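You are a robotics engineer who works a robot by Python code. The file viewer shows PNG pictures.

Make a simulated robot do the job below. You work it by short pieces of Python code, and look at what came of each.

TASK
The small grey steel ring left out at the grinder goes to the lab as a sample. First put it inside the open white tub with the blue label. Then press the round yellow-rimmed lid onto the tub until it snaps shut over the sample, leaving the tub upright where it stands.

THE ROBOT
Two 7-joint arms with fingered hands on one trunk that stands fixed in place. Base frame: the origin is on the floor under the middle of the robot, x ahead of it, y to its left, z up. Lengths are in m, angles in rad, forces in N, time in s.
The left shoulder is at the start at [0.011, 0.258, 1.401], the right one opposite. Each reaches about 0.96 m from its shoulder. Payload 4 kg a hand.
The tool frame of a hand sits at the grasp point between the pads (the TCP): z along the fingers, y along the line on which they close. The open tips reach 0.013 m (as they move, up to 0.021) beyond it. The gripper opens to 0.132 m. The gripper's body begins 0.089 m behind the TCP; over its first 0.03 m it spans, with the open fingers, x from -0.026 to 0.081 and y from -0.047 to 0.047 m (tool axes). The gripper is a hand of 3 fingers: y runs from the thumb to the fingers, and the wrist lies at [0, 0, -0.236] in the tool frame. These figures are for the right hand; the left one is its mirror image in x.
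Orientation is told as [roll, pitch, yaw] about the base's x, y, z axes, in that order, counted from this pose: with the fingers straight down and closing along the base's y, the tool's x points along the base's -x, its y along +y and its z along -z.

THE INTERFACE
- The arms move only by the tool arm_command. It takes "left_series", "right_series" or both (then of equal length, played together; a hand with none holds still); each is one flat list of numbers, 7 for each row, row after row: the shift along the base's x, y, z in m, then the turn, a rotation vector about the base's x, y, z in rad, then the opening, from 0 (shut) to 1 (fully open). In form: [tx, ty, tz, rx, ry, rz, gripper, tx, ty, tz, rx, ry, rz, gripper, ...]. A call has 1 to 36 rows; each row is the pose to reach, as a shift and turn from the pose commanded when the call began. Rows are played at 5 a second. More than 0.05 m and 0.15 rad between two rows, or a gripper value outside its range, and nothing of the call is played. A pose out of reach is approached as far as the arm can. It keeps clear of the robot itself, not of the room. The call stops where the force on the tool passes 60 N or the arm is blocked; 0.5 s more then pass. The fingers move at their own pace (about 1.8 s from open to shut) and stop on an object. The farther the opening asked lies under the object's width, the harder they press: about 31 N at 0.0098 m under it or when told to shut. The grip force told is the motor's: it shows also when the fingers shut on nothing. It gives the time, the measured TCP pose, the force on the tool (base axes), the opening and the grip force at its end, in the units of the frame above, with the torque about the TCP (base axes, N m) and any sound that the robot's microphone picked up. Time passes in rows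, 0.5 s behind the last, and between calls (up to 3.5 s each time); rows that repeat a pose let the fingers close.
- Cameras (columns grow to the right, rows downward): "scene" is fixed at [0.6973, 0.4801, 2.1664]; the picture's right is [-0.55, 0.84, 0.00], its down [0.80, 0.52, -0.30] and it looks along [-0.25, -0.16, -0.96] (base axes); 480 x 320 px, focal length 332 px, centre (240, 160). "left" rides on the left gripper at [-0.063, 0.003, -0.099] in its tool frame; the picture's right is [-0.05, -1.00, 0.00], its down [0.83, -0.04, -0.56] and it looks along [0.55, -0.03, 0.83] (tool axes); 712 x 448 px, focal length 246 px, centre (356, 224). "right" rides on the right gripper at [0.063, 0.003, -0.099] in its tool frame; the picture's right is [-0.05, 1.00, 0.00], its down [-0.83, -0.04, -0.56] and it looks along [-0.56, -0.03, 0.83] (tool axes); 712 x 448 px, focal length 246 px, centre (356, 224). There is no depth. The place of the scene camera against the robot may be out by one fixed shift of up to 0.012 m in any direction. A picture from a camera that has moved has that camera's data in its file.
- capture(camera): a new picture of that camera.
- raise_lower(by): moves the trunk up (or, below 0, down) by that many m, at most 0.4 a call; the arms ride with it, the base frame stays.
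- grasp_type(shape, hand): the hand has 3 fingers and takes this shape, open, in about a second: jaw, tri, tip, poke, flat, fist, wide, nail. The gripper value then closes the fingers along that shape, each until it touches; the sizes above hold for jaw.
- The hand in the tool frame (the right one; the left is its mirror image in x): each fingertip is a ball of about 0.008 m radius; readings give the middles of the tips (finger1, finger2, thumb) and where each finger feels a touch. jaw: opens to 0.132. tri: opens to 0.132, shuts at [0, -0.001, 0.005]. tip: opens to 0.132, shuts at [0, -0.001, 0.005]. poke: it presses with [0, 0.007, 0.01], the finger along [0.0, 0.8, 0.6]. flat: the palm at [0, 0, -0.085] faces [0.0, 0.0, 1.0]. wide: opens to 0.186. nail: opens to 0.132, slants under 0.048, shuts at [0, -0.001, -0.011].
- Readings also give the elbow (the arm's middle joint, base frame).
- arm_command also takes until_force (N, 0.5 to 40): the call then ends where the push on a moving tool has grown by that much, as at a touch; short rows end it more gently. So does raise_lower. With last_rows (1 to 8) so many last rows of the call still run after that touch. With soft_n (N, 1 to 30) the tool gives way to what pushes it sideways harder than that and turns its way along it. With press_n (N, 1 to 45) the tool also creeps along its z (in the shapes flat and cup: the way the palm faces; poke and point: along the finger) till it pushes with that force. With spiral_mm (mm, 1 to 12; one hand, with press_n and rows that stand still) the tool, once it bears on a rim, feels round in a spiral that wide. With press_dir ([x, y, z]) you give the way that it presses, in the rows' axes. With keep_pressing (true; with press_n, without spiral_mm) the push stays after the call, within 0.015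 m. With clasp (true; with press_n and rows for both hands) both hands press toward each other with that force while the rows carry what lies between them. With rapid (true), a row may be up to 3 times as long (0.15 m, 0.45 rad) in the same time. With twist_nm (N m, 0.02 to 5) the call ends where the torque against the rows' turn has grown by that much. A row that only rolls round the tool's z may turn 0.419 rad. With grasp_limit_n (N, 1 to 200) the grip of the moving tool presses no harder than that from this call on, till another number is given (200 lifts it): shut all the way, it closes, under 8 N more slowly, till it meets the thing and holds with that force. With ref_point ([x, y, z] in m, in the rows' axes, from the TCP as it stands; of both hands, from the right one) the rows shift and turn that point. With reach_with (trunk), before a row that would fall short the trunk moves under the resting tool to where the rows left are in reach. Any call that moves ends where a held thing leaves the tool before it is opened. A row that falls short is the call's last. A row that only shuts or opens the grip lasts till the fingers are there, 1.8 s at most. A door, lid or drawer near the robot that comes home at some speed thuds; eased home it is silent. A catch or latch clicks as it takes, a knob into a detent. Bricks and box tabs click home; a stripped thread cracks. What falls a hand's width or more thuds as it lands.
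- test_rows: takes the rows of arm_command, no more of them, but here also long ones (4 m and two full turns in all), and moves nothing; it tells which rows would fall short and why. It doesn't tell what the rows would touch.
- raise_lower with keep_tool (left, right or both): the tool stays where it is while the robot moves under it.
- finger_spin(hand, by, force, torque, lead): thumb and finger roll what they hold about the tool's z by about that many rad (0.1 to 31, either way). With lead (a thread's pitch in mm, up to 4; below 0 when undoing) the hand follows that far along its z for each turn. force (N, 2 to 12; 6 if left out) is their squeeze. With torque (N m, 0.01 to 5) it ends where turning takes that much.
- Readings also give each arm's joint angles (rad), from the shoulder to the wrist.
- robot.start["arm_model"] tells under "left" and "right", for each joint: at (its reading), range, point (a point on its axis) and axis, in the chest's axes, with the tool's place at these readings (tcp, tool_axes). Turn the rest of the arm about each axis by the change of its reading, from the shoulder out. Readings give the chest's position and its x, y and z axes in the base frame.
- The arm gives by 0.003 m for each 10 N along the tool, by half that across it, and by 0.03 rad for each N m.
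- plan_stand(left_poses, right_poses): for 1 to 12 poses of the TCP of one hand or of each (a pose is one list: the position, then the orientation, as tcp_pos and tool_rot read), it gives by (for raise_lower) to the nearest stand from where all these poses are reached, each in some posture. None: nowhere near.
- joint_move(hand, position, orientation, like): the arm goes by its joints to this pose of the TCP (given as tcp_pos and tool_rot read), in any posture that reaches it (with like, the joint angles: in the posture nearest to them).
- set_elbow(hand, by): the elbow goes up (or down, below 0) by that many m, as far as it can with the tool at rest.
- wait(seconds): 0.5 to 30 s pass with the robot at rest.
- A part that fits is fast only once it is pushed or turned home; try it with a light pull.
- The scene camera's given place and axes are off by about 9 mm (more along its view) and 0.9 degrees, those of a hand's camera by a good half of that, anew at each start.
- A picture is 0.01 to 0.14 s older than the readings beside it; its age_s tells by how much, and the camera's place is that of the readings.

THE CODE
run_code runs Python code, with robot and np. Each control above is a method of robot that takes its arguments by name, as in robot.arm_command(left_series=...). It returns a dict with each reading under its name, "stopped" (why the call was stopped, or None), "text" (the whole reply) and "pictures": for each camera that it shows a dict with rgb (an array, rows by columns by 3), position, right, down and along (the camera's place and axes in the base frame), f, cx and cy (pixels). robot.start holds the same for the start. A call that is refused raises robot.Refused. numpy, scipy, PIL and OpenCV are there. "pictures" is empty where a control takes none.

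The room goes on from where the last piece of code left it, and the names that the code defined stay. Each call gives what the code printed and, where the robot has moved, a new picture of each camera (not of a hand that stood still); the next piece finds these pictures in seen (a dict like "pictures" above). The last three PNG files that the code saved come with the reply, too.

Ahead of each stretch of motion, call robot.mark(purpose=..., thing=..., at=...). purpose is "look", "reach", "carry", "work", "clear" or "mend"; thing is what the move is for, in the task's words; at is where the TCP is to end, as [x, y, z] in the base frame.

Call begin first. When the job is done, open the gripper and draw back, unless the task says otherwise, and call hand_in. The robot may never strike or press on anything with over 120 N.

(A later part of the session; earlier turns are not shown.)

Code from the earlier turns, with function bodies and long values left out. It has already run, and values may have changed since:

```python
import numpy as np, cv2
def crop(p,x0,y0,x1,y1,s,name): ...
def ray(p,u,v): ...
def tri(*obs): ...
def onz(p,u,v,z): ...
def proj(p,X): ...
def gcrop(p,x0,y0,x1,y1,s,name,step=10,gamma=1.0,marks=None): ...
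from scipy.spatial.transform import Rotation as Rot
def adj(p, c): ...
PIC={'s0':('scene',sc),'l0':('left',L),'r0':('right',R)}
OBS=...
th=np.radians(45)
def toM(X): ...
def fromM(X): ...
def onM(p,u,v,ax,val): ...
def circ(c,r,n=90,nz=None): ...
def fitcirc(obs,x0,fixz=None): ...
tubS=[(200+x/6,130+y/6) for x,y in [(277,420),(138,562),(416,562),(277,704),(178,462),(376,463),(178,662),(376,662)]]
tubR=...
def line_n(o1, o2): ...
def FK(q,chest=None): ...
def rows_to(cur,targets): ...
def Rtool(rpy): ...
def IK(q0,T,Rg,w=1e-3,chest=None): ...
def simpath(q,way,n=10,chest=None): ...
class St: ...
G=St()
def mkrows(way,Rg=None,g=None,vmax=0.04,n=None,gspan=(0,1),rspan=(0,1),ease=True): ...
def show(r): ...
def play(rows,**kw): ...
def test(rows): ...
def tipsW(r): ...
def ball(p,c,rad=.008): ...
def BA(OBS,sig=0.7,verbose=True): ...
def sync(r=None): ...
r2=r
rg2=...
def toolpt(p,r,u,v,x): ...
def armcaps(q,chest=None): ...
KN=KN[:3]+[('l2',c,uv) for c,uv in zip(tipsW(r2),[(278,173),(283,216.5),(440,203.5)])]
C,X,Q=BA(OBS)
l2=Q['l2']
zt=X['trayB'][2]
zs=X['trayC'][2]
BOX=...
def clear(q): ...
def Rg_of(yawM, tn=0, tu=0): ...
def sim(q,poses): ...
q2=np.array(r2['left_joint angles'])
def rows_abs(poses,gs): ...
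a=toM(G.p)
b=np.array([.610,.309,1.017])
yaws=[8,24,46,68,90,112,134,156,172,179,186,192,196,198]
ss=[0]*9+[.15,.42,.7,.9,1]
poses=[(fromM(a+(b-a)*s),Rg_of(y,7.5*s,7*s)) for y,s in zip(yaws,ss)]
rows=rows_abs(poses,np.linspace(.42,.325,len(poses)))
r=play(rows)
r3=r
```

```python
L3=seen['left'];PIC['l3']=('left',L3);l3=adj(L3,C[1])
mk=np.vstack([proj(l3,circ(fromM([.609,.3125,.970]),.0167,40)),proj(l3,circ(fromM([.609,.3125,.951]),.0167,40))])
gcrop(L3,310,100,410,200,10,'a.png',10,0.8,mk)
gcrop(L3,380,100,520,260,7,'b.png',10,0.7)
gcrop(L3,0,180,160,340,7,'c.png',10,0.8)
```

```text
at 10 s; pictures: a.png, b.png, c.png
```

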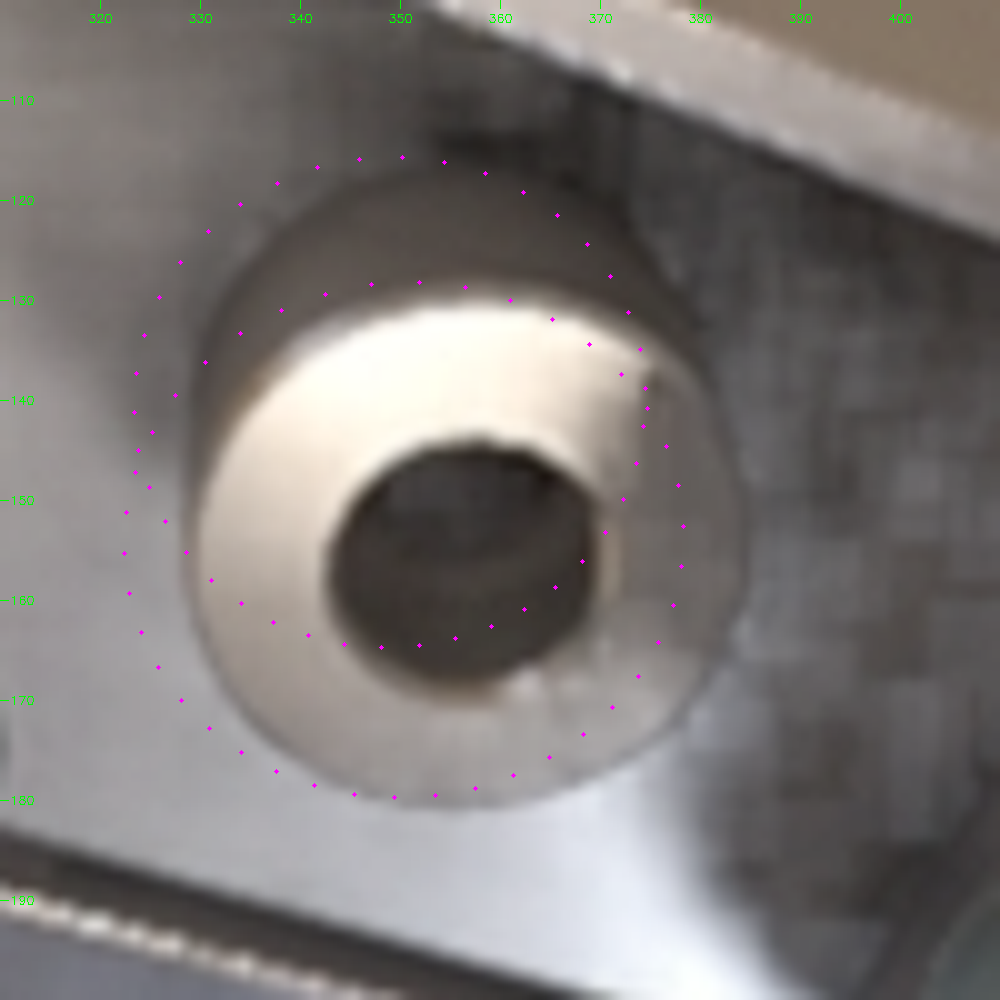

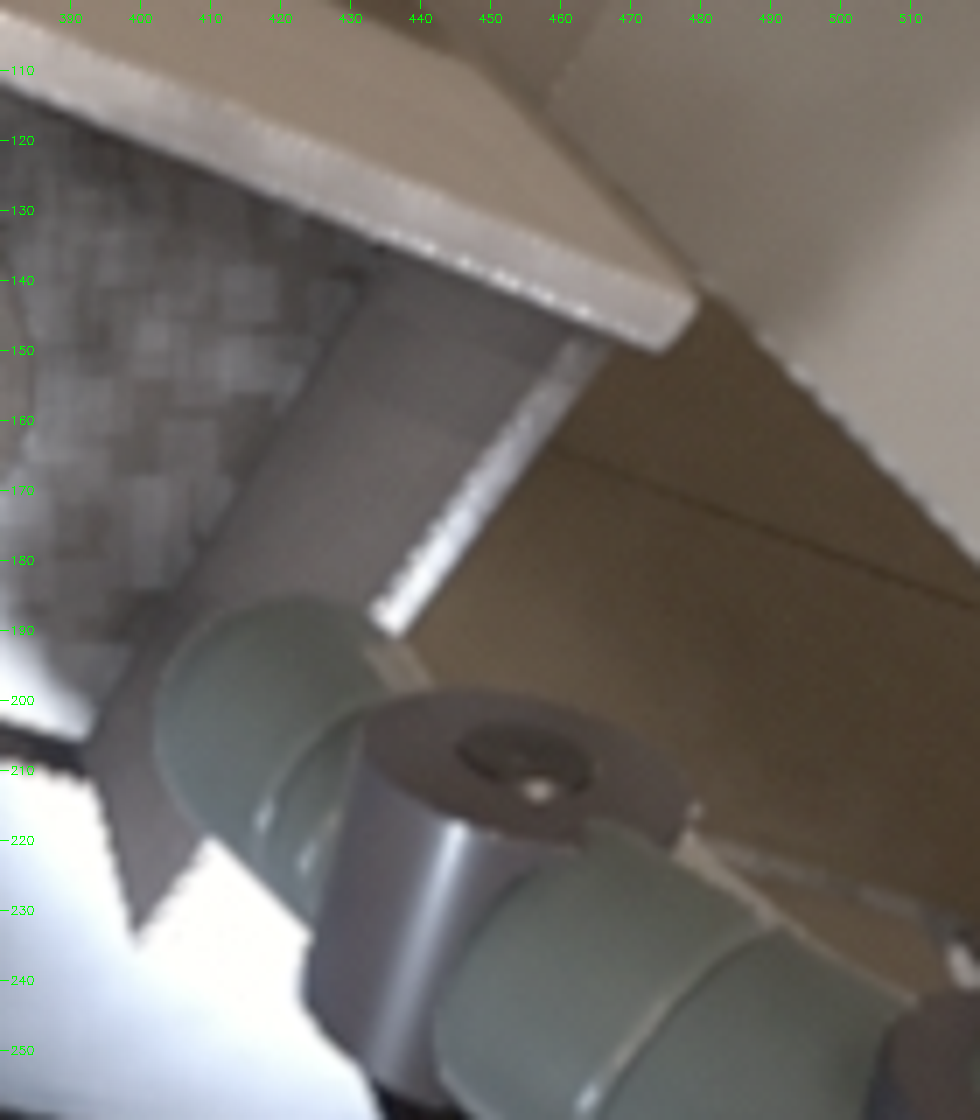

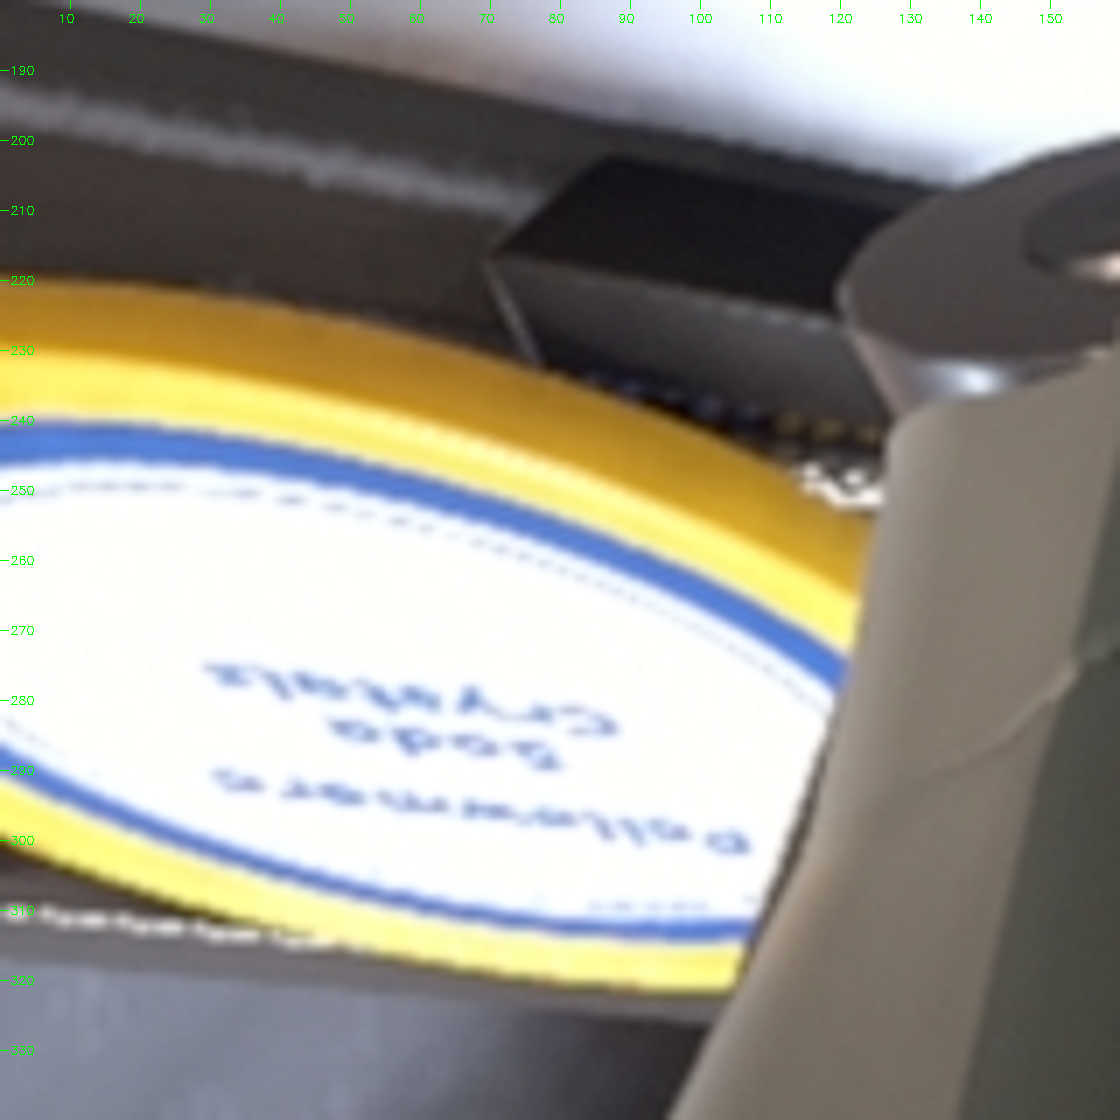

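```python
rg3=[(310+x/10,100+y/10) for x,y in [(186,550),(200,455),(255,365),(350,305),(460,287),(580,305),(680,365),(735,460),(748,540),(725,660),(660,750),(560,800),(460,811),(340,790),(240,720),(197,640)]]
a2,_=fitcirc([(l2,rg2)],[.21,.66,.97,.016],.97);a3,_=fitcirc([(l3,rg3)],[.21,.66,.97,.016],.97)
OBS['ring2']={'l2':tuple(proj(l2,a2[:3])),'l3':tuple(proj(l3,a3[:3]))}
OBS['trayA']['l3']=(479.7,142.7)
OBS['trayC']['l3']=(433,187)
OBS['flFL']['l3']=(392,205.5)
KN=KN[:6]+[('l3',c,uv) for c,uv in zip(tipsW(r3),[(291,173.5),(294,217),(421,202.5)])]
C,X,Q=BA(OBS);l1=Q['l1'];l2=Q['l2'];l3=Q['l3'];l0=Q['l0'];s0=Q['s0'];r0=Q['r0']
rr,e=fitcirc([(l2,rg2),(l3,rg3)],[.21,.66,.97,.016]);print('ring',toM(rr[:3]),rr[3],e)
a3,_=fitcirc([(l3,rg3)],[.21,.66,.97,.016],rr[2]);print(toM(a3[:3]),a3[3])
print('tips rel TCP',toM(tipsW(r3)-r3['left_tcp_pos']))
print('wall',onM(l3,460,149.5,2,X['trayC'][2]),onM(l3,430,143,2,X['flFL'][2]))
```

```text
[[-0.013  -0.0041 -0.0039 -0.007  -0.0002 -0.0075]
 [-0.0091  0.0036  0.0012 -0.0014  0.0046  0.0041]
 [-0.0029 -0.      0.004   0.0012  0.0005  0.0034]]
ring M [0.6008 0.257  0.9713] {'s0': [0.4, 0.4], 'l0': [0.1, -0.2], 'l1': [-0.0, 0.1]}
trayA M [0.5713 0.3621 0.9931] {'s0': [0.1, -0.1], 'l0': [-0.3, 0.5], 'l1': [0.3, -0.2], 'l3': [0.1, 0.0]}
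trayB M [0.5696 0.0895 0.9908] {'s0': [-0.4, -0.5], 'l0': [0.2, 0.0], 'l1': [-0.3, -0.3], 'l2': [0.1, 0.1]}
guardC M [0.668  0.4055 1.3534] {'s0': [0.2, -0.3], 'l0': [0.0, -0.2]}
chip M [0.742  0.2514 0.9771] {'s0': [0.1, -0.1], 'l0': [0.0, 0.1], 'r0': [-0.0, 0.2]}
gtip M [0.6621 0.4006 0.966 ] {'s0': [-0.1, 0.0], 'l0': [-0.0, 0.1]}
shelfFL M [ 0.6464 -0.0222  1.2723] {'s0': [-0.2, 0.1], 'r0': [0.0, -0.1]}
shelfBL M [ 0.8947 -0.026   1.2729] {'s0': [-0.3, 0.1], 'r0': [0.1, -0.2]}
lid M [0.7714 0.1428 0.9814] {'s0': [0.7, -0.4], 'r0': [-0.2, 0.3]}
b1 M [0.6853 0.4245 1.3607] {'s0': [-0.1, 0.2], 'l0': [-0.0, 0.1]}
b2 M [0.7308 0.4249 1.3596] {'s0': [-0.1, 0.1], 'l0': [-0.0, 0.1]}
foot M [ 0.2279 -0.5283 -0.0001] {'s0': [-0.7, 0.0], 'r0': [0.4, -0.3]}
foot2 M [-0.2673 -0.523   0.0291] {'s0': [0.3, 0.4], 'r0': [-0.1, 0.1], 'l0': [0.2, 0.3]}
trayC M [0.6438 0.4128 0.9103] {'l1': [-17.3, 3.3], 'l2': [6.4, -0.5], 'l3': [0.2, 1.3]}
flFL M [0.6476 0.3601 0.9521] {'l1': [-0.1, -1.0], 'l2': [-0.4, 0.6], 'l3': [-1.2, -0.7]}
rwN M [0.5718 0.0864 0.9763] {'l1': [0.3, -0.5], 'l2': [-0.2, 0.3]}
flNR M [0.5724 0.087  0.9467] {'l1': [0.2, -0.2], 'l2': [-0.1, 0.2]}
ring2 M [0.6089 0.3138 0.971 ] {'l2': [-0.3, 0.0], 'l3': [-0.2, -0.1]}
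known l1 [ 0.6157 -3.8924]
known l1 [ 0.8092 -1.0181]
known l1 [ 0.4925 -0.1349]
known l2 [6.843  0.5999]
known l2 [5.8352 3.1184]
known l2 [7.0426 3.0963]
known l3 [-2.8326 -2.0217]
known l3 [-0.5625  1.5289]
known l3 [-4.7803 -0.4481]
ring [0.6086 0.3136 0.9714] 0.016742586023522216 0.5622004725106424
[0.6087 0.3138 0.9714] 0.01687467937888167
tips rel TCP [[-0.0009 -0.0312 -0.0093]
 [ 0.0219 -0.0236 -0.0046]
 [-0.0092  0.0284 -0.0013]]
wall [0.6012 0.4119 0.9103] [0.5923 0.3609 0.9521]
at 10 s; pictures: none, as the robot has not moved
```

```python
OBS['trayC'].pop('l3');C,X,Q=BA(OBS,verbose=False);print(C[1],toM(X['ring2']),toM(X['flFL']))
sync()
T=fromM([.608,.3135,.9685]);Rg=Rg_of(198,7,5)
sim(r3['left_joint angles'],[(G.p+(T-G.p)*s,Rg) for s in (.3,.6,1)])
rows=mkrows([T],Rg,n=6,rspan=(0,.6))
robot.mark(purpose='reach',thing='small grey steel ring',at=T.tolist())
r=play(rows,until_force=5)
print('tipsM',toM(tipsW(r)))
if r['stopped'] is None:
    r=play([[0,0,0,0,0,0,0.17]]*2)
r4=r
```

```text
[-0.0073  0.0038 -0.0002 -0.0013  0.0048  0.0038] [0.6089 0.3139 0.9706] [0.6478 0.3607 0.9514]
tcp [0.608  0.3135 0.9685] wrist [0.5792 0.2929 1.2021] elbow [0.4007 0.4224 1.5042] q [ 0.33  1.98 -1.28  1.78 -1.45  0.58  2.56] 0.0 {'guard': (0.031, 'wr'), 'cab': (0.012, 'fore'), 'bar': (0.053, 'fore')}
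t 12.1 stopped None
tcpM [0.6091 0.314  0.9714] rot [-0.047, 0.137, -2.042] F [-0.4, -0.5, 0.5] T [0.0, -0.05, -0.02] w 0.0423 gf 0.0
elbowM [0.4011 0.4216 1.5084] q [0.326, 1.99, -1.283, 1.791, -1.44, 0.579, 2.56] chest [-0.0268, 0.004, 1.4016]
tips [[-0.0125, 0.0286, 0.0052], [0.0126, 0.0293, 0.0053], [-0.0002, -0.0297, 0.0035]]
  + left joints allow a turn about the tool's z of [5.585, -2.967]
tipsM [[0.6069 0.2835 0.9632]
 [0.6308 0.2905 0.9665]
 [0.6    0.3424 0.9693]]
t 13.6 stopped None
tcpM [0.609  0.314  0.9715] rot [-0.047, 0.137, -2.042] F [0.4, -1.3, 0.2] T [-0.05, -0.03, 0.01] w 0.0276 gf 17.3
elbowM [0.4011 0.4216 1.5084] q [0.326, 1.991, -1.283, 1.791, -1.44, 0.578, 2.56] chest [-0.0269, 0.0039, 1.4016]
tips [[-0.0121, 0.0202, 0.0046], [0.0121, 0.0204, 0.0057], [-0.0005, -0.0213, 0.0037]]
  + left_mean force [0.05, -0.11, -0.03]
  + left_touch [[-0.0093, 0.0158, 0.0048], [0.0087, 0.0163, 0.0054], [0.0002, -0.0152, 0.0029]]
  + right_mean force [0.04, -0.07, 0.06]
  + left joints allow a turn about the tool's z of [5.585, -2.967]
at 14 s; pictures: scene, left
```

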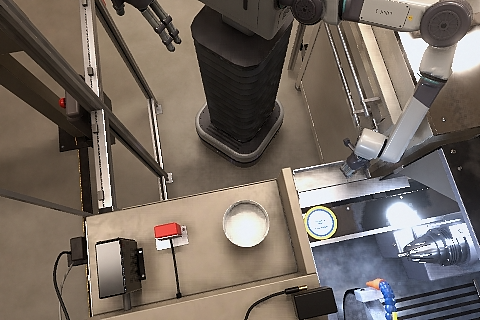

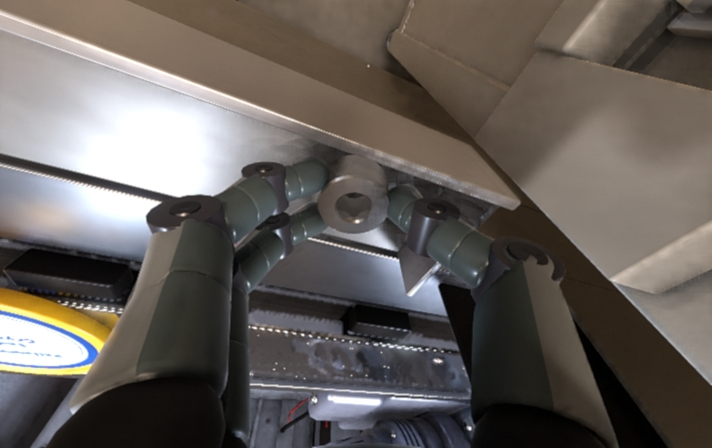

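```python
L4=seen['left'];PIC['l4']=('left',L4)
sync()
R180=Rg_of(180)
T=fromM([.735,-.13,1.44])
rows=mkrows([fromM([.608,.310,1.03]),fromM([.60,.20,1.27]),fromM([.635,.07,1.425]),T],R180,rspan=(.2,.7),vmax=.042);print(len(rows))
test(rows)
q=np.array(r4['left_joint angles'])
for i,w in enumerate(rows):
    q,e=IK(q,G.p+w[:3],Rot.from_rotvec(w[3:6]).as_matrix()@G.R)
    if i%2==0 or i==len(rows)-1: print(toM(G.p+w[:3]),q.round(2),round(e,4),clear(q))
```

```text
25
every row is in reach
left fingertips at the last pose, as now bent (base frame): [[0.617, 0.404, 1.434], [0.634, 0.421, 1.434], [0.596, 0.443, 1.436]]
[0.6089 0.3139 0.9747] [ 0.33  1.99 -1.28  1.78 -1.43  0.58  2.55] 0.0 {'guard': (0.03, 'wr'), 'cab': (0.014, 'fore'), 'bar': (0.055, 'fore')}
[0.6086 0.3127 1.0006] [ 0.35  2.05 -1.27  1.82 -1.39  0.61  2.52] 0.0 {'guard': (0.031, 'wr'), 'cab': (0.021, 'fore')}
[0.6073 0.3066 1.0521] [ 0.4   2.17 -1.24  1.9  -1.33  0.69  2.47] 0.0 {'guard': (0.037, 'wr'), 'cab': (0.041, 'fore')}
[0.6037 0.2827 1.1242] [ 0.45  2.29 -1.14  1.98 -1.24  0.82  2.45] 0.0 {'guard': (0.058, 'wr')}
[0.6001 0.245  1.1958] [ 0.5   2.36 -0.98  2.   -1.13  1.01  2.38] 0.0 {}
[0.5998 0.2029 1.2651] [ 0.49  2.38 -0.79  1.97 -1.03  1.19  2.34] 0.0 {}
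[0.6062 0.1616 1.3345] [ 0.42  2.38 -0.57  1.86 -0.92  1.35  2.29] 0.0 {}
[0.6197 0.1137 1.3983] [ 0.25  2.4  -0.34  1.69 -0.8   1.48  2.24] 0.0 {}
[0.6448 0.0454 1.4288] [-0.02  2.46 -0.14  1.5  -0.67  1.52  2.2 ] 0.0 {}
[ 0.6792 -0.0276  1.4364] [-0.29  2.56 -0.01  1.27 -0.55  1.53  2.19] 0.0 {}
[ 0.7096 -0.0848  1.4393] [-0.55  2.57  0.23  0.99 -0.61  1.62  2.22] 0.0 {}
[ 0.7286 -0.1187  1.44  ] [-0.76  2.56  0.51  0.75 -0.76  1.73  2.24] 0.0 {}
[ 0.735 -0.13   1.44 ] [-0.86  2.57  0.69  0.65 -0.89  1.79  2.24] 0.0 {}
at 14 s; pictures: scene
```

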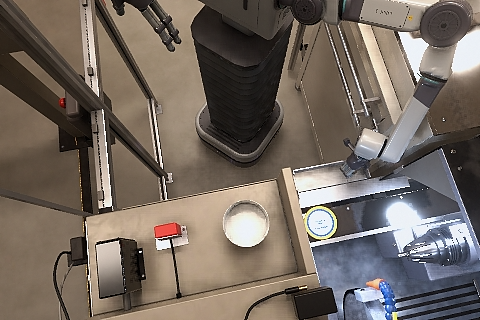

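```python
robot.mark(purpose='carry',thing='small grey steel ring',at=fromM([.757,-.134,1.33]).tolist())
r=play(rows);r5=r
```

```text
t 19.6 stopped None
tcpM [ 0.7355 -0.129   1.4383] rot [0.0, -0.005, -2.357] F [0.0, 0.0, -1.8] T [-0.01, 0.03, 0.01] w 0.0269 gf 14.9
elbowM [0.4775 0.1316 1.58  ] q [-0.824, 2.552, 0.663, 0.695, -0.873, 1.78, 2.251] chest [-0.0236, 0.0025, 1.4013]
tips [[-0.0126, 0.0201, 0.0051], [0.0121, 0.0204, 0.0057], [-0.0008, -0.022, 0.0037]]
  + left_touch [[-0.0087, 0.0155, 0.0054], [0.0096, 0.0165, 0.0051], [0.0002, -0.0159, 0.0026]]
  + left joints allow a turn about the tool's z of [5.236, -0.698]
at 20 s; pictures: scene, left
```

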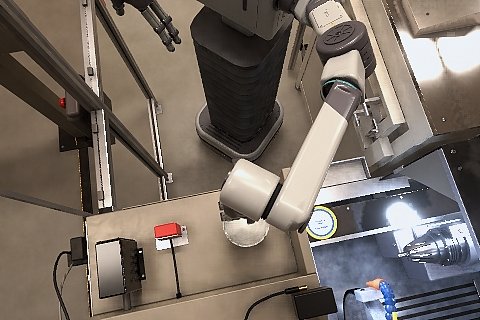

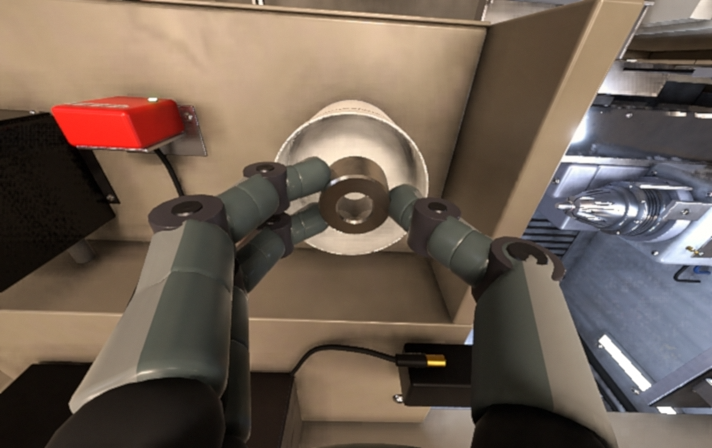

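```python
L5=seen['left'];PIC['l5']=('left',L5);l5=adj(L5,C[1])
gcrop(L5,260,90,450,270,7,'a.png',10,1.3)
gcrop(L5,420,0,712,340,4,'b.png',20,0.9)
gcrop(L5,60,140,640,448,2,'c.png',20,0.7)
```

```text
at 20 s; pictures: a.png, b.png, c.png
```

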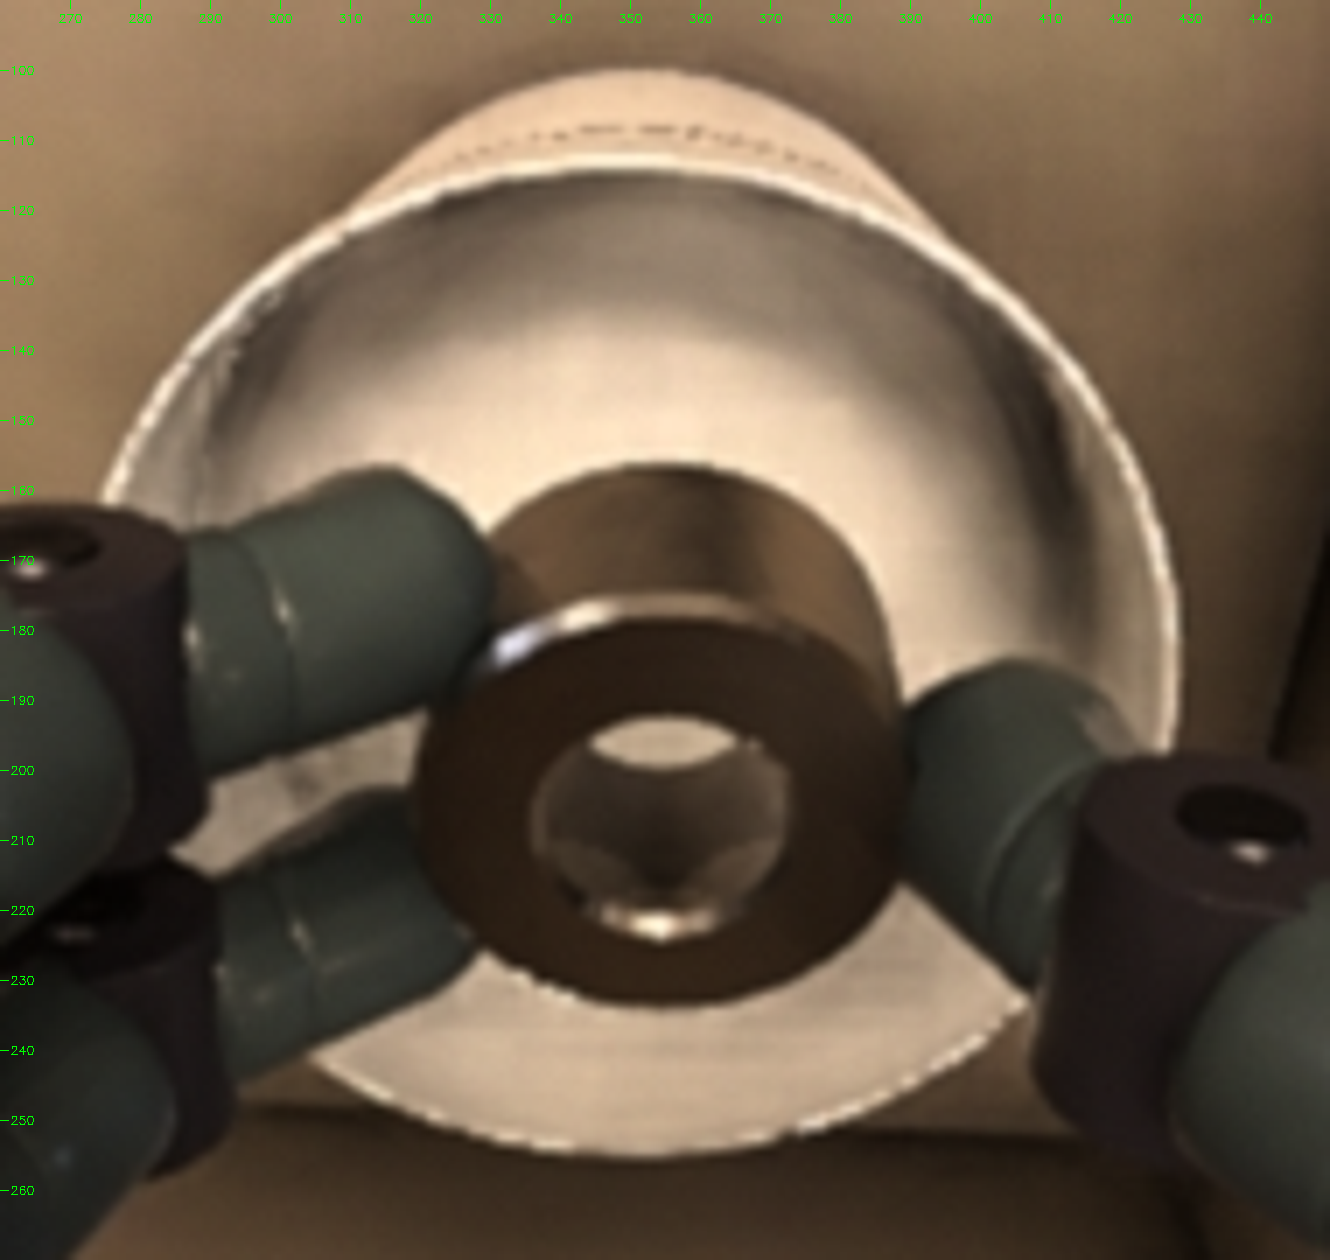

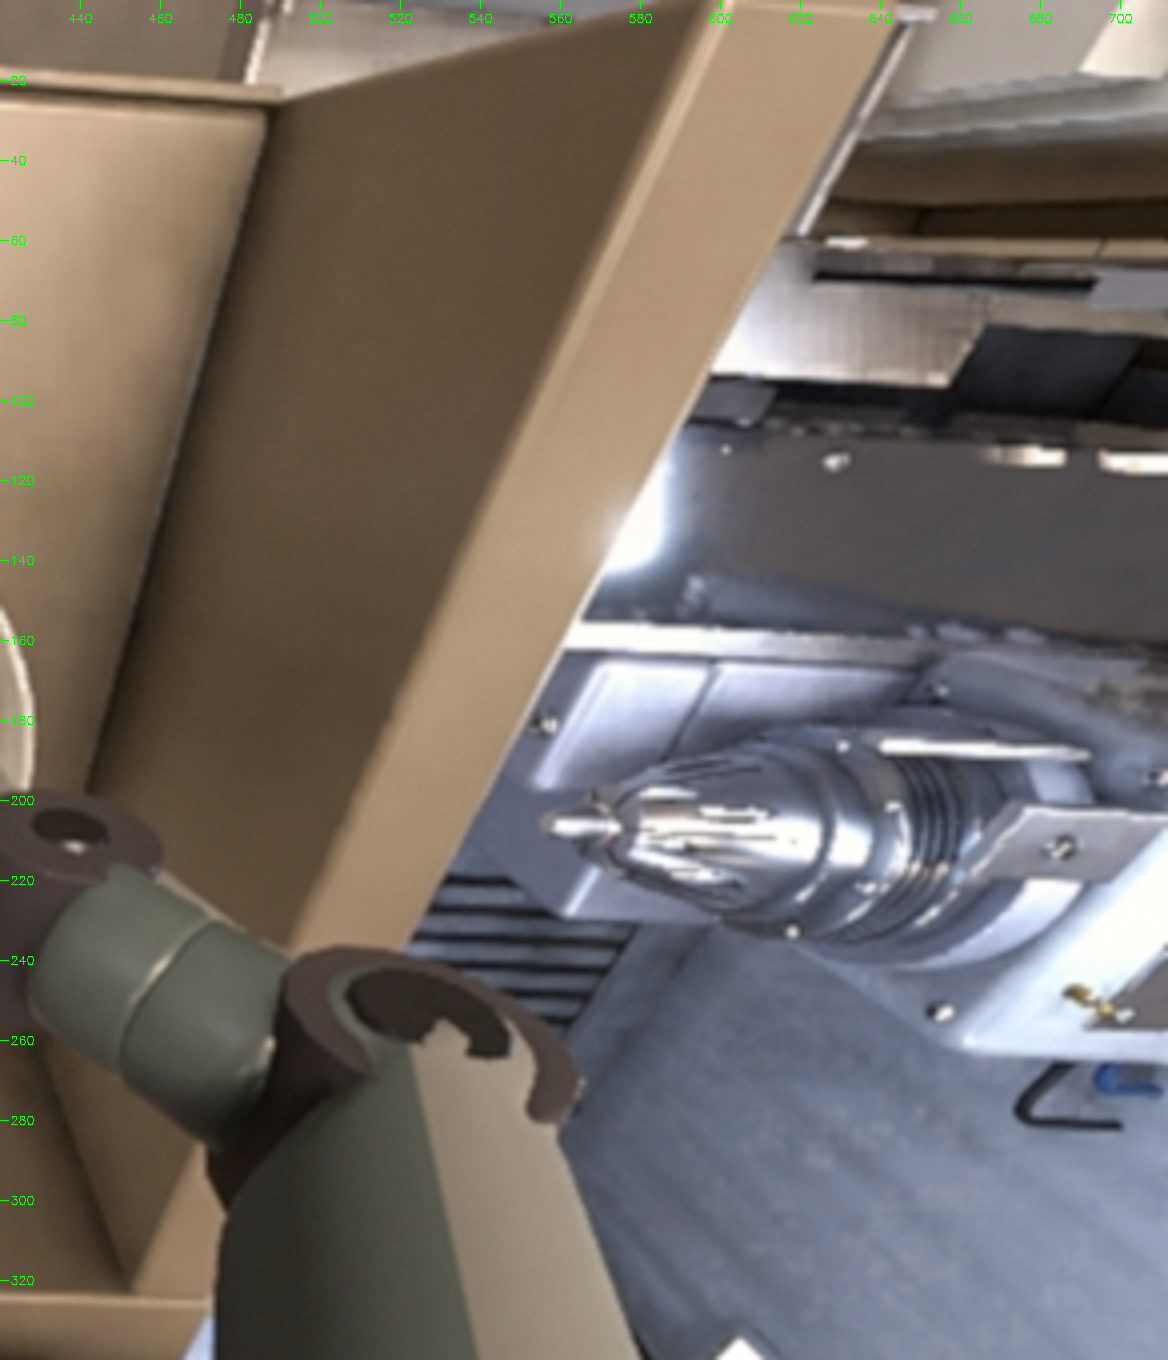

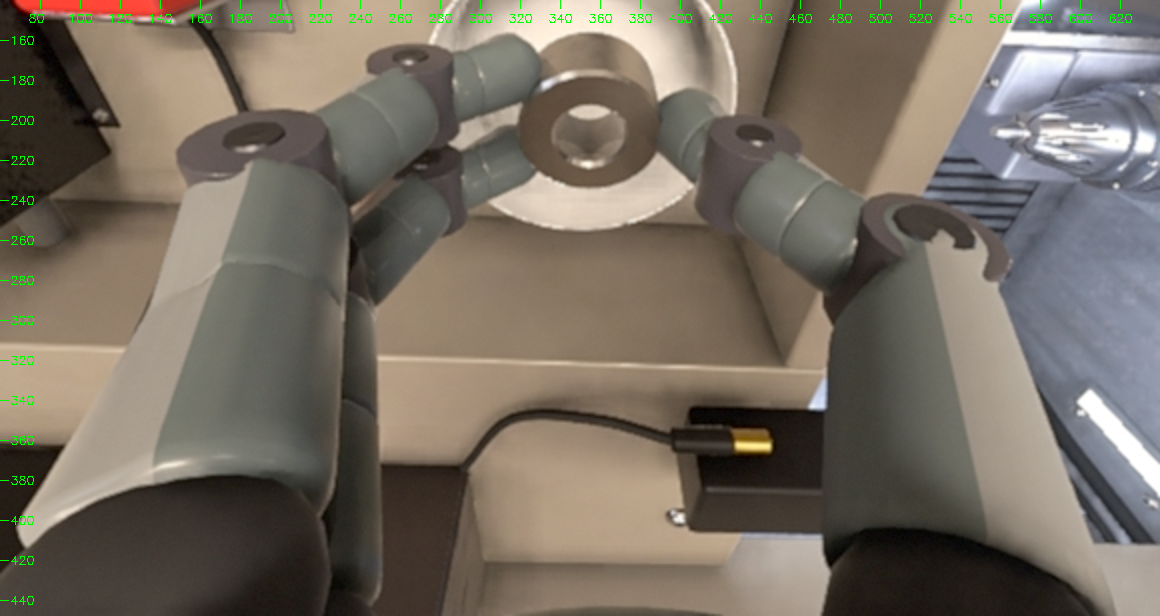

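```python
OBS['chip']['l5']=(629,115.2)
OBS['wallB']={'s0':(307.5,273.5),'l5':(452.8,323.5)}
OBS['plug']={'s0':(307,287.2),'l5':(446,361)}
OBS['spin']={'s0':(398,255.5),'l5':(555.5,206)}
OBS['shelfFL']['l5']=(490,23)
C,X,Q=BA(OBS);l1=Q['l1'];l2=Q['l2'];l3=Q['l3'];l4=Q['l4'];l5=Q['l5'];l0=Q['l0'];s0=Q['s0'];r0=Q['r0']
tub5=[(260+x/7,90+y/7) for x,y in [(102,495),(140,412),(200,335),(280,255),(350,213),(450,177),(560,157),(640,153),(750,162),(860,195),(950,240),(1050,330),(1125,440),(1170,555),(1183,650),(1175,745),(1025,1005),(930,1080),(800,1137),(640,1160),(500,1143),(400,1108),(315,1060)]]
tub,e=fitcirc([(l5,tub5),(s0,tubS),(r0,tubR)],[.63,.44,1.37,.056]);print('tub',toM(tub[:3]),tub[3],e)
for z in (1.35,1.36,1.37,1.38):
    for nm,o in (('l5',(l5,tub5)),('s0',(s0,tubS)),('r0',(r0,tubR))):
        t_,e=fitcirc([o],[.63,.44,z,.056],z);print(z,nm,toM(t_[:3]),round(t_[3],4),round(e,2))
tb=[(260+x/7,90+y/7) for x,y in [(450,128),(540,83),(640,67),(740,82),(830,128)]]
print('base near edge',onM(l5,351.4,99.6,2,1.273))
print('f big',toolpt(l5,r5,186,208,-.022),toolpt(l5,r5,148.5,217,-.022),'small',toolpt(l5,r5,265,168,-.02),toolpt(l5,r5,243,172,-.02))
print('t big',toolpt(l5,r5,527,252,-.012),toolpt(l5,r5,566,272,-.012),'small',toolpt(l5,r5,437,206,-.009),toolpt(l5,r5,460,213,-.009))
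for uv in [(150,240),(135,290),(70,405)]: print(toolpt(l5,r5,*uv,-.014))
for uv in [(562,285),(590,360),(612,430)]: print(toolpt(l5,r5,*uv,-.003))
```

```text
[[-0.0169 -0.0035 -0.0054 -0.0076 -0.0031 -0.0098]
 [-0.0047  0.0038 -0.0045 -0.0011  0.005   0.0036]
 [-0.0048  0.0063  0.0042  0.0004  0.0022  0.0053]]
ring M [0.6023 0.257  0.9735] {'s0': [0.4, 0.2], 'l0': [0.1, 0.2], 'l1': [0.1, -0.0]}
trayA M [0.5709 0.3633 0.9913] {'s0': [-0.1, -0.4], 'l0': [0.2, 1.2], 'l1': [0.2, -0.3], 'l3': [0.0, 0.1]}
trayB M [0.5714 0.0898 0.9909] {'s0': [-0.4, -0.6], 'l0': [0.3, 0.7], 'l1': [-0.4, -0.3], 'l2': [0.2, -0.1]}
guardC M [0.6679 0.4069 1.3535] {'s0': [0.2, -0.3], 'l0': [0.0, -0.2]}
chip M [0.7443 0.2515 0.9815] {'s0': [0.3, -0.1], 'l0': [-0.5, 0.0], 'r0': [0.4, 0.0], 'l5': [-89.5, -5.3]}
gtip M [0.6638 0.4013 0.966 ] {'s0': [-0.1, 0.1], 'l0': [-0.1, 0.1]}
shelfFL M [ 0.6478 -0.0234  1.2751] {'s0': [-0.5, 0.2], 'r0': [-0.2, 0.1], 'l5': [0.3, 0.1]}
shelfBL M [ 0.896  -0.0258  1.2766] {'s0': [-0.3, 0.1], 'r0': [0.1, -0.1]}
lid M [0.7737 0.1427 0.9856] {'s0': [0.8, -0.4], 'r0': [-0.2, 0.3]}
b1 M [0.6852 0.4261 1.3609] {'s0': [-0.1, 0.2], 'l0': [-0.0, 0.1]}
b2 M [0.7307 0.4265 1.3601] {'s0': [-0.0, 0.0], 'l0': [-0.0, 0.0]}
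foot M [ 0.2389 -0.5252  0.0134] {'s0': [-0.5, 0.0], 'r0': [0.3, -0.3]}
foot2 M [-0.2496 -0.5207  0.0454] {'s0': [0.4, 0.6], 'r0': [-0.1, 0.3], 'l0': [0.3, 0.8]}
trayC M [0.6487 0.362  0.9822] {'l1': [-0.0, -0.1], 'l2': [0.0, 0.1]}
flFL M [0.6478 0.3615 0.9506] {'l1': [0.0, -0.4], 'l2': [-0.3, 0.3], 'l3': [-0.5, -0.4]}
rwN M [0.5736 0.0868 0.9766] {'l1': [0.2, -0.3], 'l2': [-0.1, 0.2]}
flNR M [0.5744 0.0877 0.9473] {'l1': [0.1, -0.1], 'l2': [-0.1, 0.1]}
ring2 M [0.6087 0.314  0.9703] {'l2': [-0.1, 0.0], 'l3': [-0.1, -0.1]}
wallB M [ 0.8972 -0.0212  1.3833] {'s0': [-0.5, 0.3], 'l5': [0.2, -0.0]}
plug M [ 0.9213 -0.0304  1.4089] {'s0': [1.1, -0.4], 'l5': [-0.3, 0.1]}
spin M [0.9336 0.3443 1.0397] {'s0': [-0.3, 1.2], 'l5': [0.4, -0.2]}
known l1 [ 0.9488 -4.3533]
known l1 [ 0.6737 -1.5504]
known l1 [-0.881   1.1179]
known l2 [6.6382 0.6441]
known l2 [5.3472 3.0442]
known l2 [5.9429 3.9554]
known l3 [-3.0272 -1.9294]
known l3 [-1.0529  1.4977]
known l3 [-5.7122  0.2619]
tub [ 0.759  -0.1323  1.381 ] 0.0548558957677951 0.9396567746233093
1.35 l5 [ 0.7748 -0.1322  1.35  ] 0.0657 0.36
1.35 s0 [ 0.7564 -0.132   1.35  ] 0.0571 0.07
1.35 r0 [ 0.8109 -0.125   1.35  ] 0.0647 1.12
1.36 l5 [ 0.7697 -0.1322  1.36  ] 0.0622 0.36
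1.36 s0 [ 0.7573 -0.1323  1.36  ] 0.0564 0.07
1.36 r0 [ 0.7936 -0.1283  1.36  ] 0.0626 1.12
1.37 l5 [ 0.7645 -0.1323  1.37  ] 0.0586 0.36
1.37 s0 [ 0.7582 -0.1327  1.37  ] 0.0557 0.07
1.37 r0 [ 0.7762 -0.1315  1.37  ] 0.0605 1.12
1.38 l5 [ 0.7594 -0.1323  1.38  ] 0.0551 0.36
1.38 s0 [ 0.7591 -0.133   1.38  ] 0.055 0.07
1.38 r0 [ 0.7588 -0.1347  1.38  ] 0.0583 1.12
base near edge [ 0.7112 -0.1352  1.273 ]
f big [-0.022   0.0462 -0.0418] [-0.022   0.0524 -0.0468] small [-0.02    0.0366 -0.0071] [-0.02    0.0431 -0.012 ]
t big [-0.012  -0.0498 -0.0414] [-0.012  -0.056  -0.0493] small [-0.009  -0.0319 -0.0104] [-0.009  -0.0397 -0.0152]
[-0.014   0.0559 -0.0458]
[-0.014   0.0478 -0.0623]
[-0.014   0.0419 -0.0829]
[-0.003  -0.0625 -0.0454]
[-0.003  -0.0527 -0.0683]
[-0.003  -0.0464 -0.0811]
at 20 s; pictures: none, as the robot has not moved
```

```python
OBS['chip'].pop('l5');C,X,Q=BA(OBS,verbose=False);print(C[1])
sync()
T=fromM([.759,-.1305,1.378])
rows=mkrows([fromM([.755,-.130,1.412]),T],R180,n=6);test(rows)
robot.mark(purpose='carry',thing='small grey steel ring',at=fromM([.759,-.1305,1.36]).tolist())
r=play(rows);r6=r
```

```text
[-0.0061  0.0057 -0.0017 -0.0016  0.0049  0.0038]
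every row is in reach
left fingertips at the last pose, as now bent (base frame): [[0.634, 0.421, 1.374], [0.652, 0.437, 1.374], [0.613, 0.459, 1.375]]
t 21.3 stopped None
tcpM [ 0.7577 -0.1312  1.3789] rot [0.0, -0.005, -2.357] F [0.1, -0.3, -1.3] T [0.0, 0.0, -0.01] w 0.0269 gf 14.4
elbowM [0.4923 0.1308 1.5544] q [-0.916, 2.515, 0.686, 0.709, -0.899, 1.689, 2.243] chest [-0.0235, 0.0027, 1.4014]
tips [[-0.0126, 0.0201, 0.0051], [0.0121, 0.0204, 0.0057], [-0.0008, -0.022, 0.0037]]
  + left_touch [[-0.0091, 0.0157, 0.0055], [0.0094, 0.016, 0.0055], [0.0007, -0.0155, 0.0041]]
  + left joints allow a turn about the tool's z of [5.236, -0.698]
at 21 s; pictures: scene, left
```

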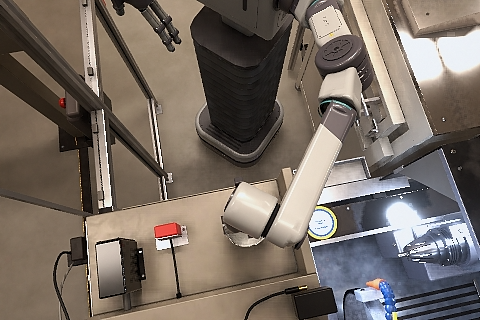

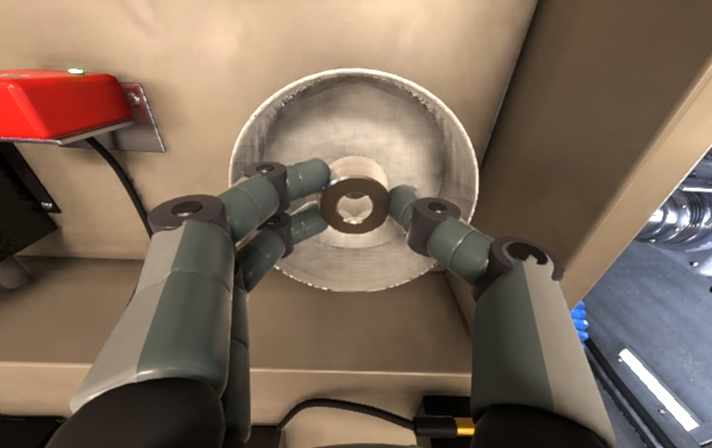

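```python
from scipy.ndimage import map_coordinates, gaussian_filter
L6=seen['left'];PIC['l6']=('left',L6);l6=adj(L6,C[1]);l5=Q['l5']
def edgepts(p,c,rad,angs,chan=None,win=6,sign=-1):
    img=p['rgb'].astype(float);img=img.mean(2) if chan is None else chan(img)
    out=[]
    for a in np.radians(angs):
        e=fromM([np.cos(a),np.sin(a),0]);A=proj(p,c+rad*e);T=proj(p,c+rad*fromM([np.cos(a+.01),np.sin(a+.01),0]))-A;T/=np.linalg.norm(T)
        N=np.array([T[1],-T[0]]);N*=np.sign(N@(proj(p,c+rad*1.05*e)-A))
        s=np.arange(-win,win+.01,.1);v=0
        for k in (-1,0,1):
            P=A+np.outer(s,N)+k*T;v=v+map_coordinates(img,[P[:,1]-.5,P[:,0]-.5],order=3,mode='nearest')
        g=np.gradient(v)*sign;out.append(A+s[np.argmax(g)]*N)
    return np.array(out)
tub6=edgepts(l6,tub[:3],.055,list(range(105,256,6))+list(range(-36,46,6)))
gcrop(L6,215,55,495,305,5,'a.png',20,1,tub6)
tubn,e=fitcirc([(l5,tub5),(l6,tub6)],tub);print(toM(tubn[:3]),tubn[3],e)
for z in (1.376,1.379,1.382,1.385):
    for nm,o in (('l5',(l5,tub5)),('l6',(l6,tub6))):
        t_,e=fitcirc([o],[.63,.44,z,.056],z);print(z,nm,toM(t_[:3]),round(t_[3],4),round(e,2))
```

```text
[ 0.7622 -0.133   1.3754] 0.05688789446882803 0.5077019125779533
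1.376 l5 [ 0.7616 -0.1324  1.376 ] 0.0565 0.36
1.376 l6 [ 0.7618 -0.1331  1.376 ] 0.0565 0.35
1.379 l5 [ 0.7601 -0.1324  1.379 ] 0.0554 0.36
1.379 l6 [ 0.76   -0.1332  1.379 ] 0.0548 0.35
1.382 l5 [ 0.7585 -0.1324  1.382 ] 0.0544 0.36
1.382 l6 [ 0.7582 -0.1333  1.382 ] 0.0531 0.35
1.385 l5 [ 0.757  -0.1324  1.385 ] 0.0533 0.36
1.385 l6 [ 0.7565 -0.1333  1.385 ] 0.0514 0.35
at 21 s; pictures: a.png
```

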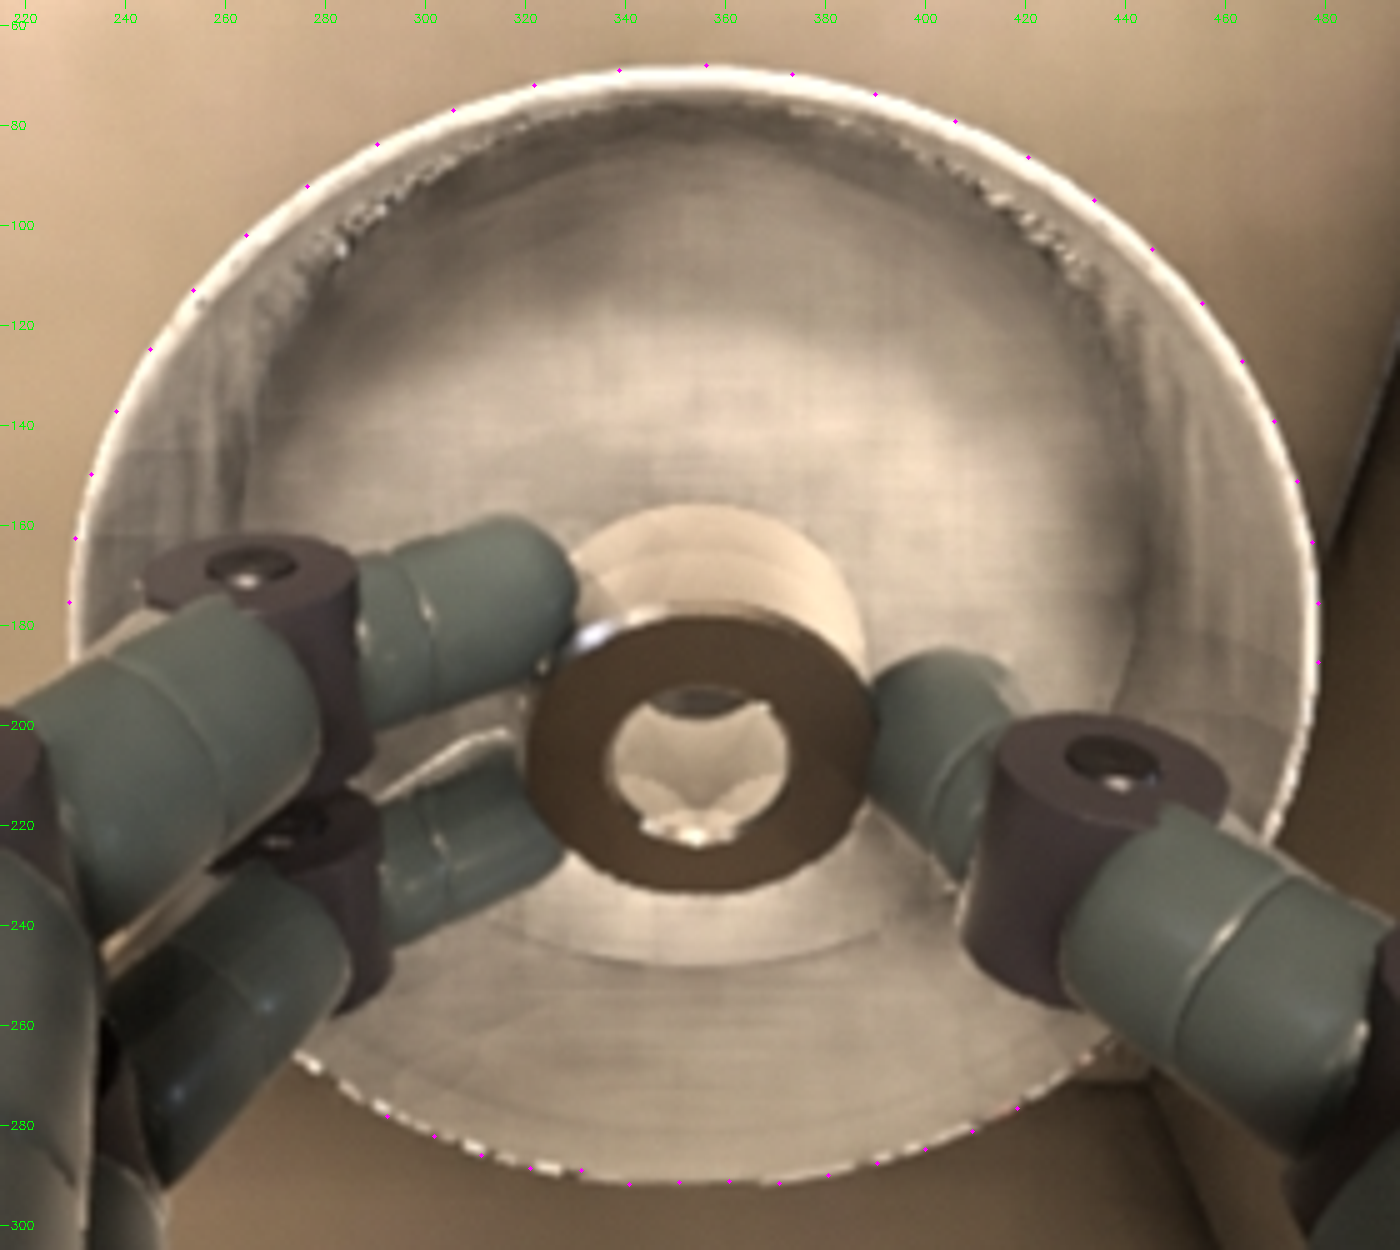

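```python
fl=[(215+x/5,55+y/5) for x,y in [(500,930),(600,955),(700,967),(800,957),(875,935),(1135,640),(1150,540),(1140,420),(243,540),(250,430)]]
for z in (1.335,1.34,1.345,1.35):
    t_,e=fitcirc([(l6,fl)],[.63,.44,z,.05],z);print(z,toM(t_[:3]),t_[3],e)
sync()
T=fromM([.7605,-.131,1.356])
rows=mkrows([fromM([.7602,-.131,1.371]),T],n=7,ease=False)
robot.mark(purpose='carry',thing='small grey steel ring',at=fromM([.7605,-.131,1.363]).tolist())
r=play(rows,until_force=2.5);r7=r
```

```text
1.335 [ 0.7636 -0.133   1.335 ] 0.054721202300818055 0.5269647713998685
1.34 [ 0.7614 -0.1331  1.34  ] 0.05277741992217281 0.5269647717168989
1.345 [ 0.7592 -0.1332  1.345 ] 0.050833637574599584 0.5269647716991696
1.35 [ 0.7571 -0.1333  1.35  ] 0.048889855227883895 0.526964771725871
t 23.4 stopped stopped in row 7 (left hand): the force on the tool changed by as much as was asked; the commanded pose now lies on the row's line, as far along as the tool got
tcpM [ 0.7613 -0.132   1.3571] rot [0.0, -0.003, -2.357] F [-0.9, -1.4, -0.1] T [0.03, 0.03, 0.0] w 0.0269 gf 14.5
elbowM [0.4959 0.1388 1.5514] q [-0.932, 2.499, 0.675, 0.745, -0.899, 1.646, 2.251] chest [-0.024, 0.0023, 1.4014]
tips [[-0.0126, 0.0201, 0.0051], [0.0121, 0.0204, 0.0057], [-0.0008, -0.022, 0.0037]]
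  + left_touch [[-0.0097, 0.0157, 0.0052], [0.0088, 0.0159, 0.0045], [0.0001, -0.0154, 0.0039]]
  + left joints allow a turn about the tool's z of [5.236, -0.698]
  + stopped in row 7 (left hand) the force on the tool changed by as much as was asked; the commanded pose now lies on the row's line, as far along as the tool got
at 23 s; pictures: scene, left
```

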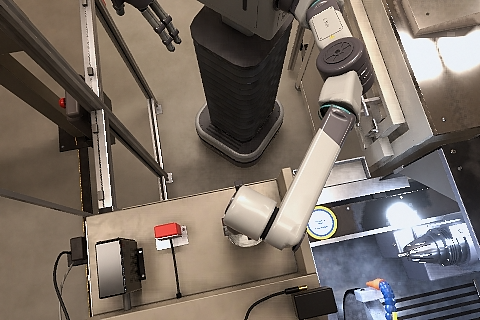

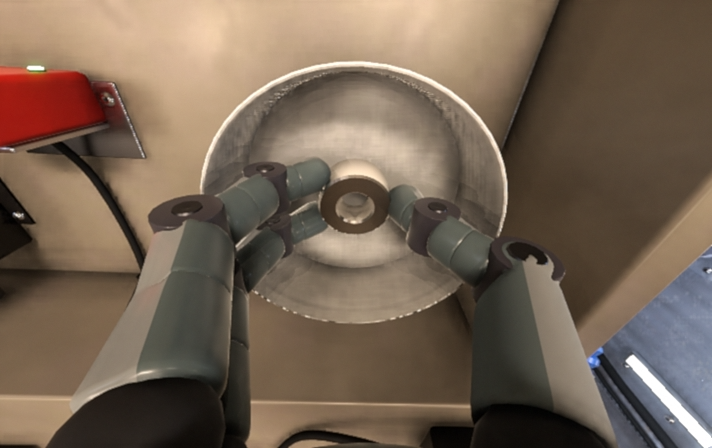

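```python
L7=seen['left'];PIC['l7']=('left',L7);l7=adj(L7,C[1])
tub7=edgepts(l7,fromM([.761,-.133,1.377]),.056,list(range(110,250,6))+list(range(-36,42,6)))
tubn,e=fitcirc([(l5,tub5),(l6,tub6),(l7,tub7)],tub);print(toM(tubn[:3]),tubn[3],e)
t_,e=fitcirc([(l7,tub7)],tubn,tubn[2]);print(toM(t_[:3]),t_[3],e)
gcrop(L7,190,50,520,335,4,'a.png',20,1.3)
gcrop(L7,300,140,410,250,10,'b.png',10,1.2)
gcrop(L6,300,140,410,250,10,'c.png',10,1.2)
```

```text
[ 0.7595 -0.1329  1.3802] 0.054526070519708356 0.8415792769216902
[ 0.7597 -0.1329  1.3802] 0.054764512555851894 0.33853516649973847
at 23 s; pictures: a.png, b.png, c.png
```

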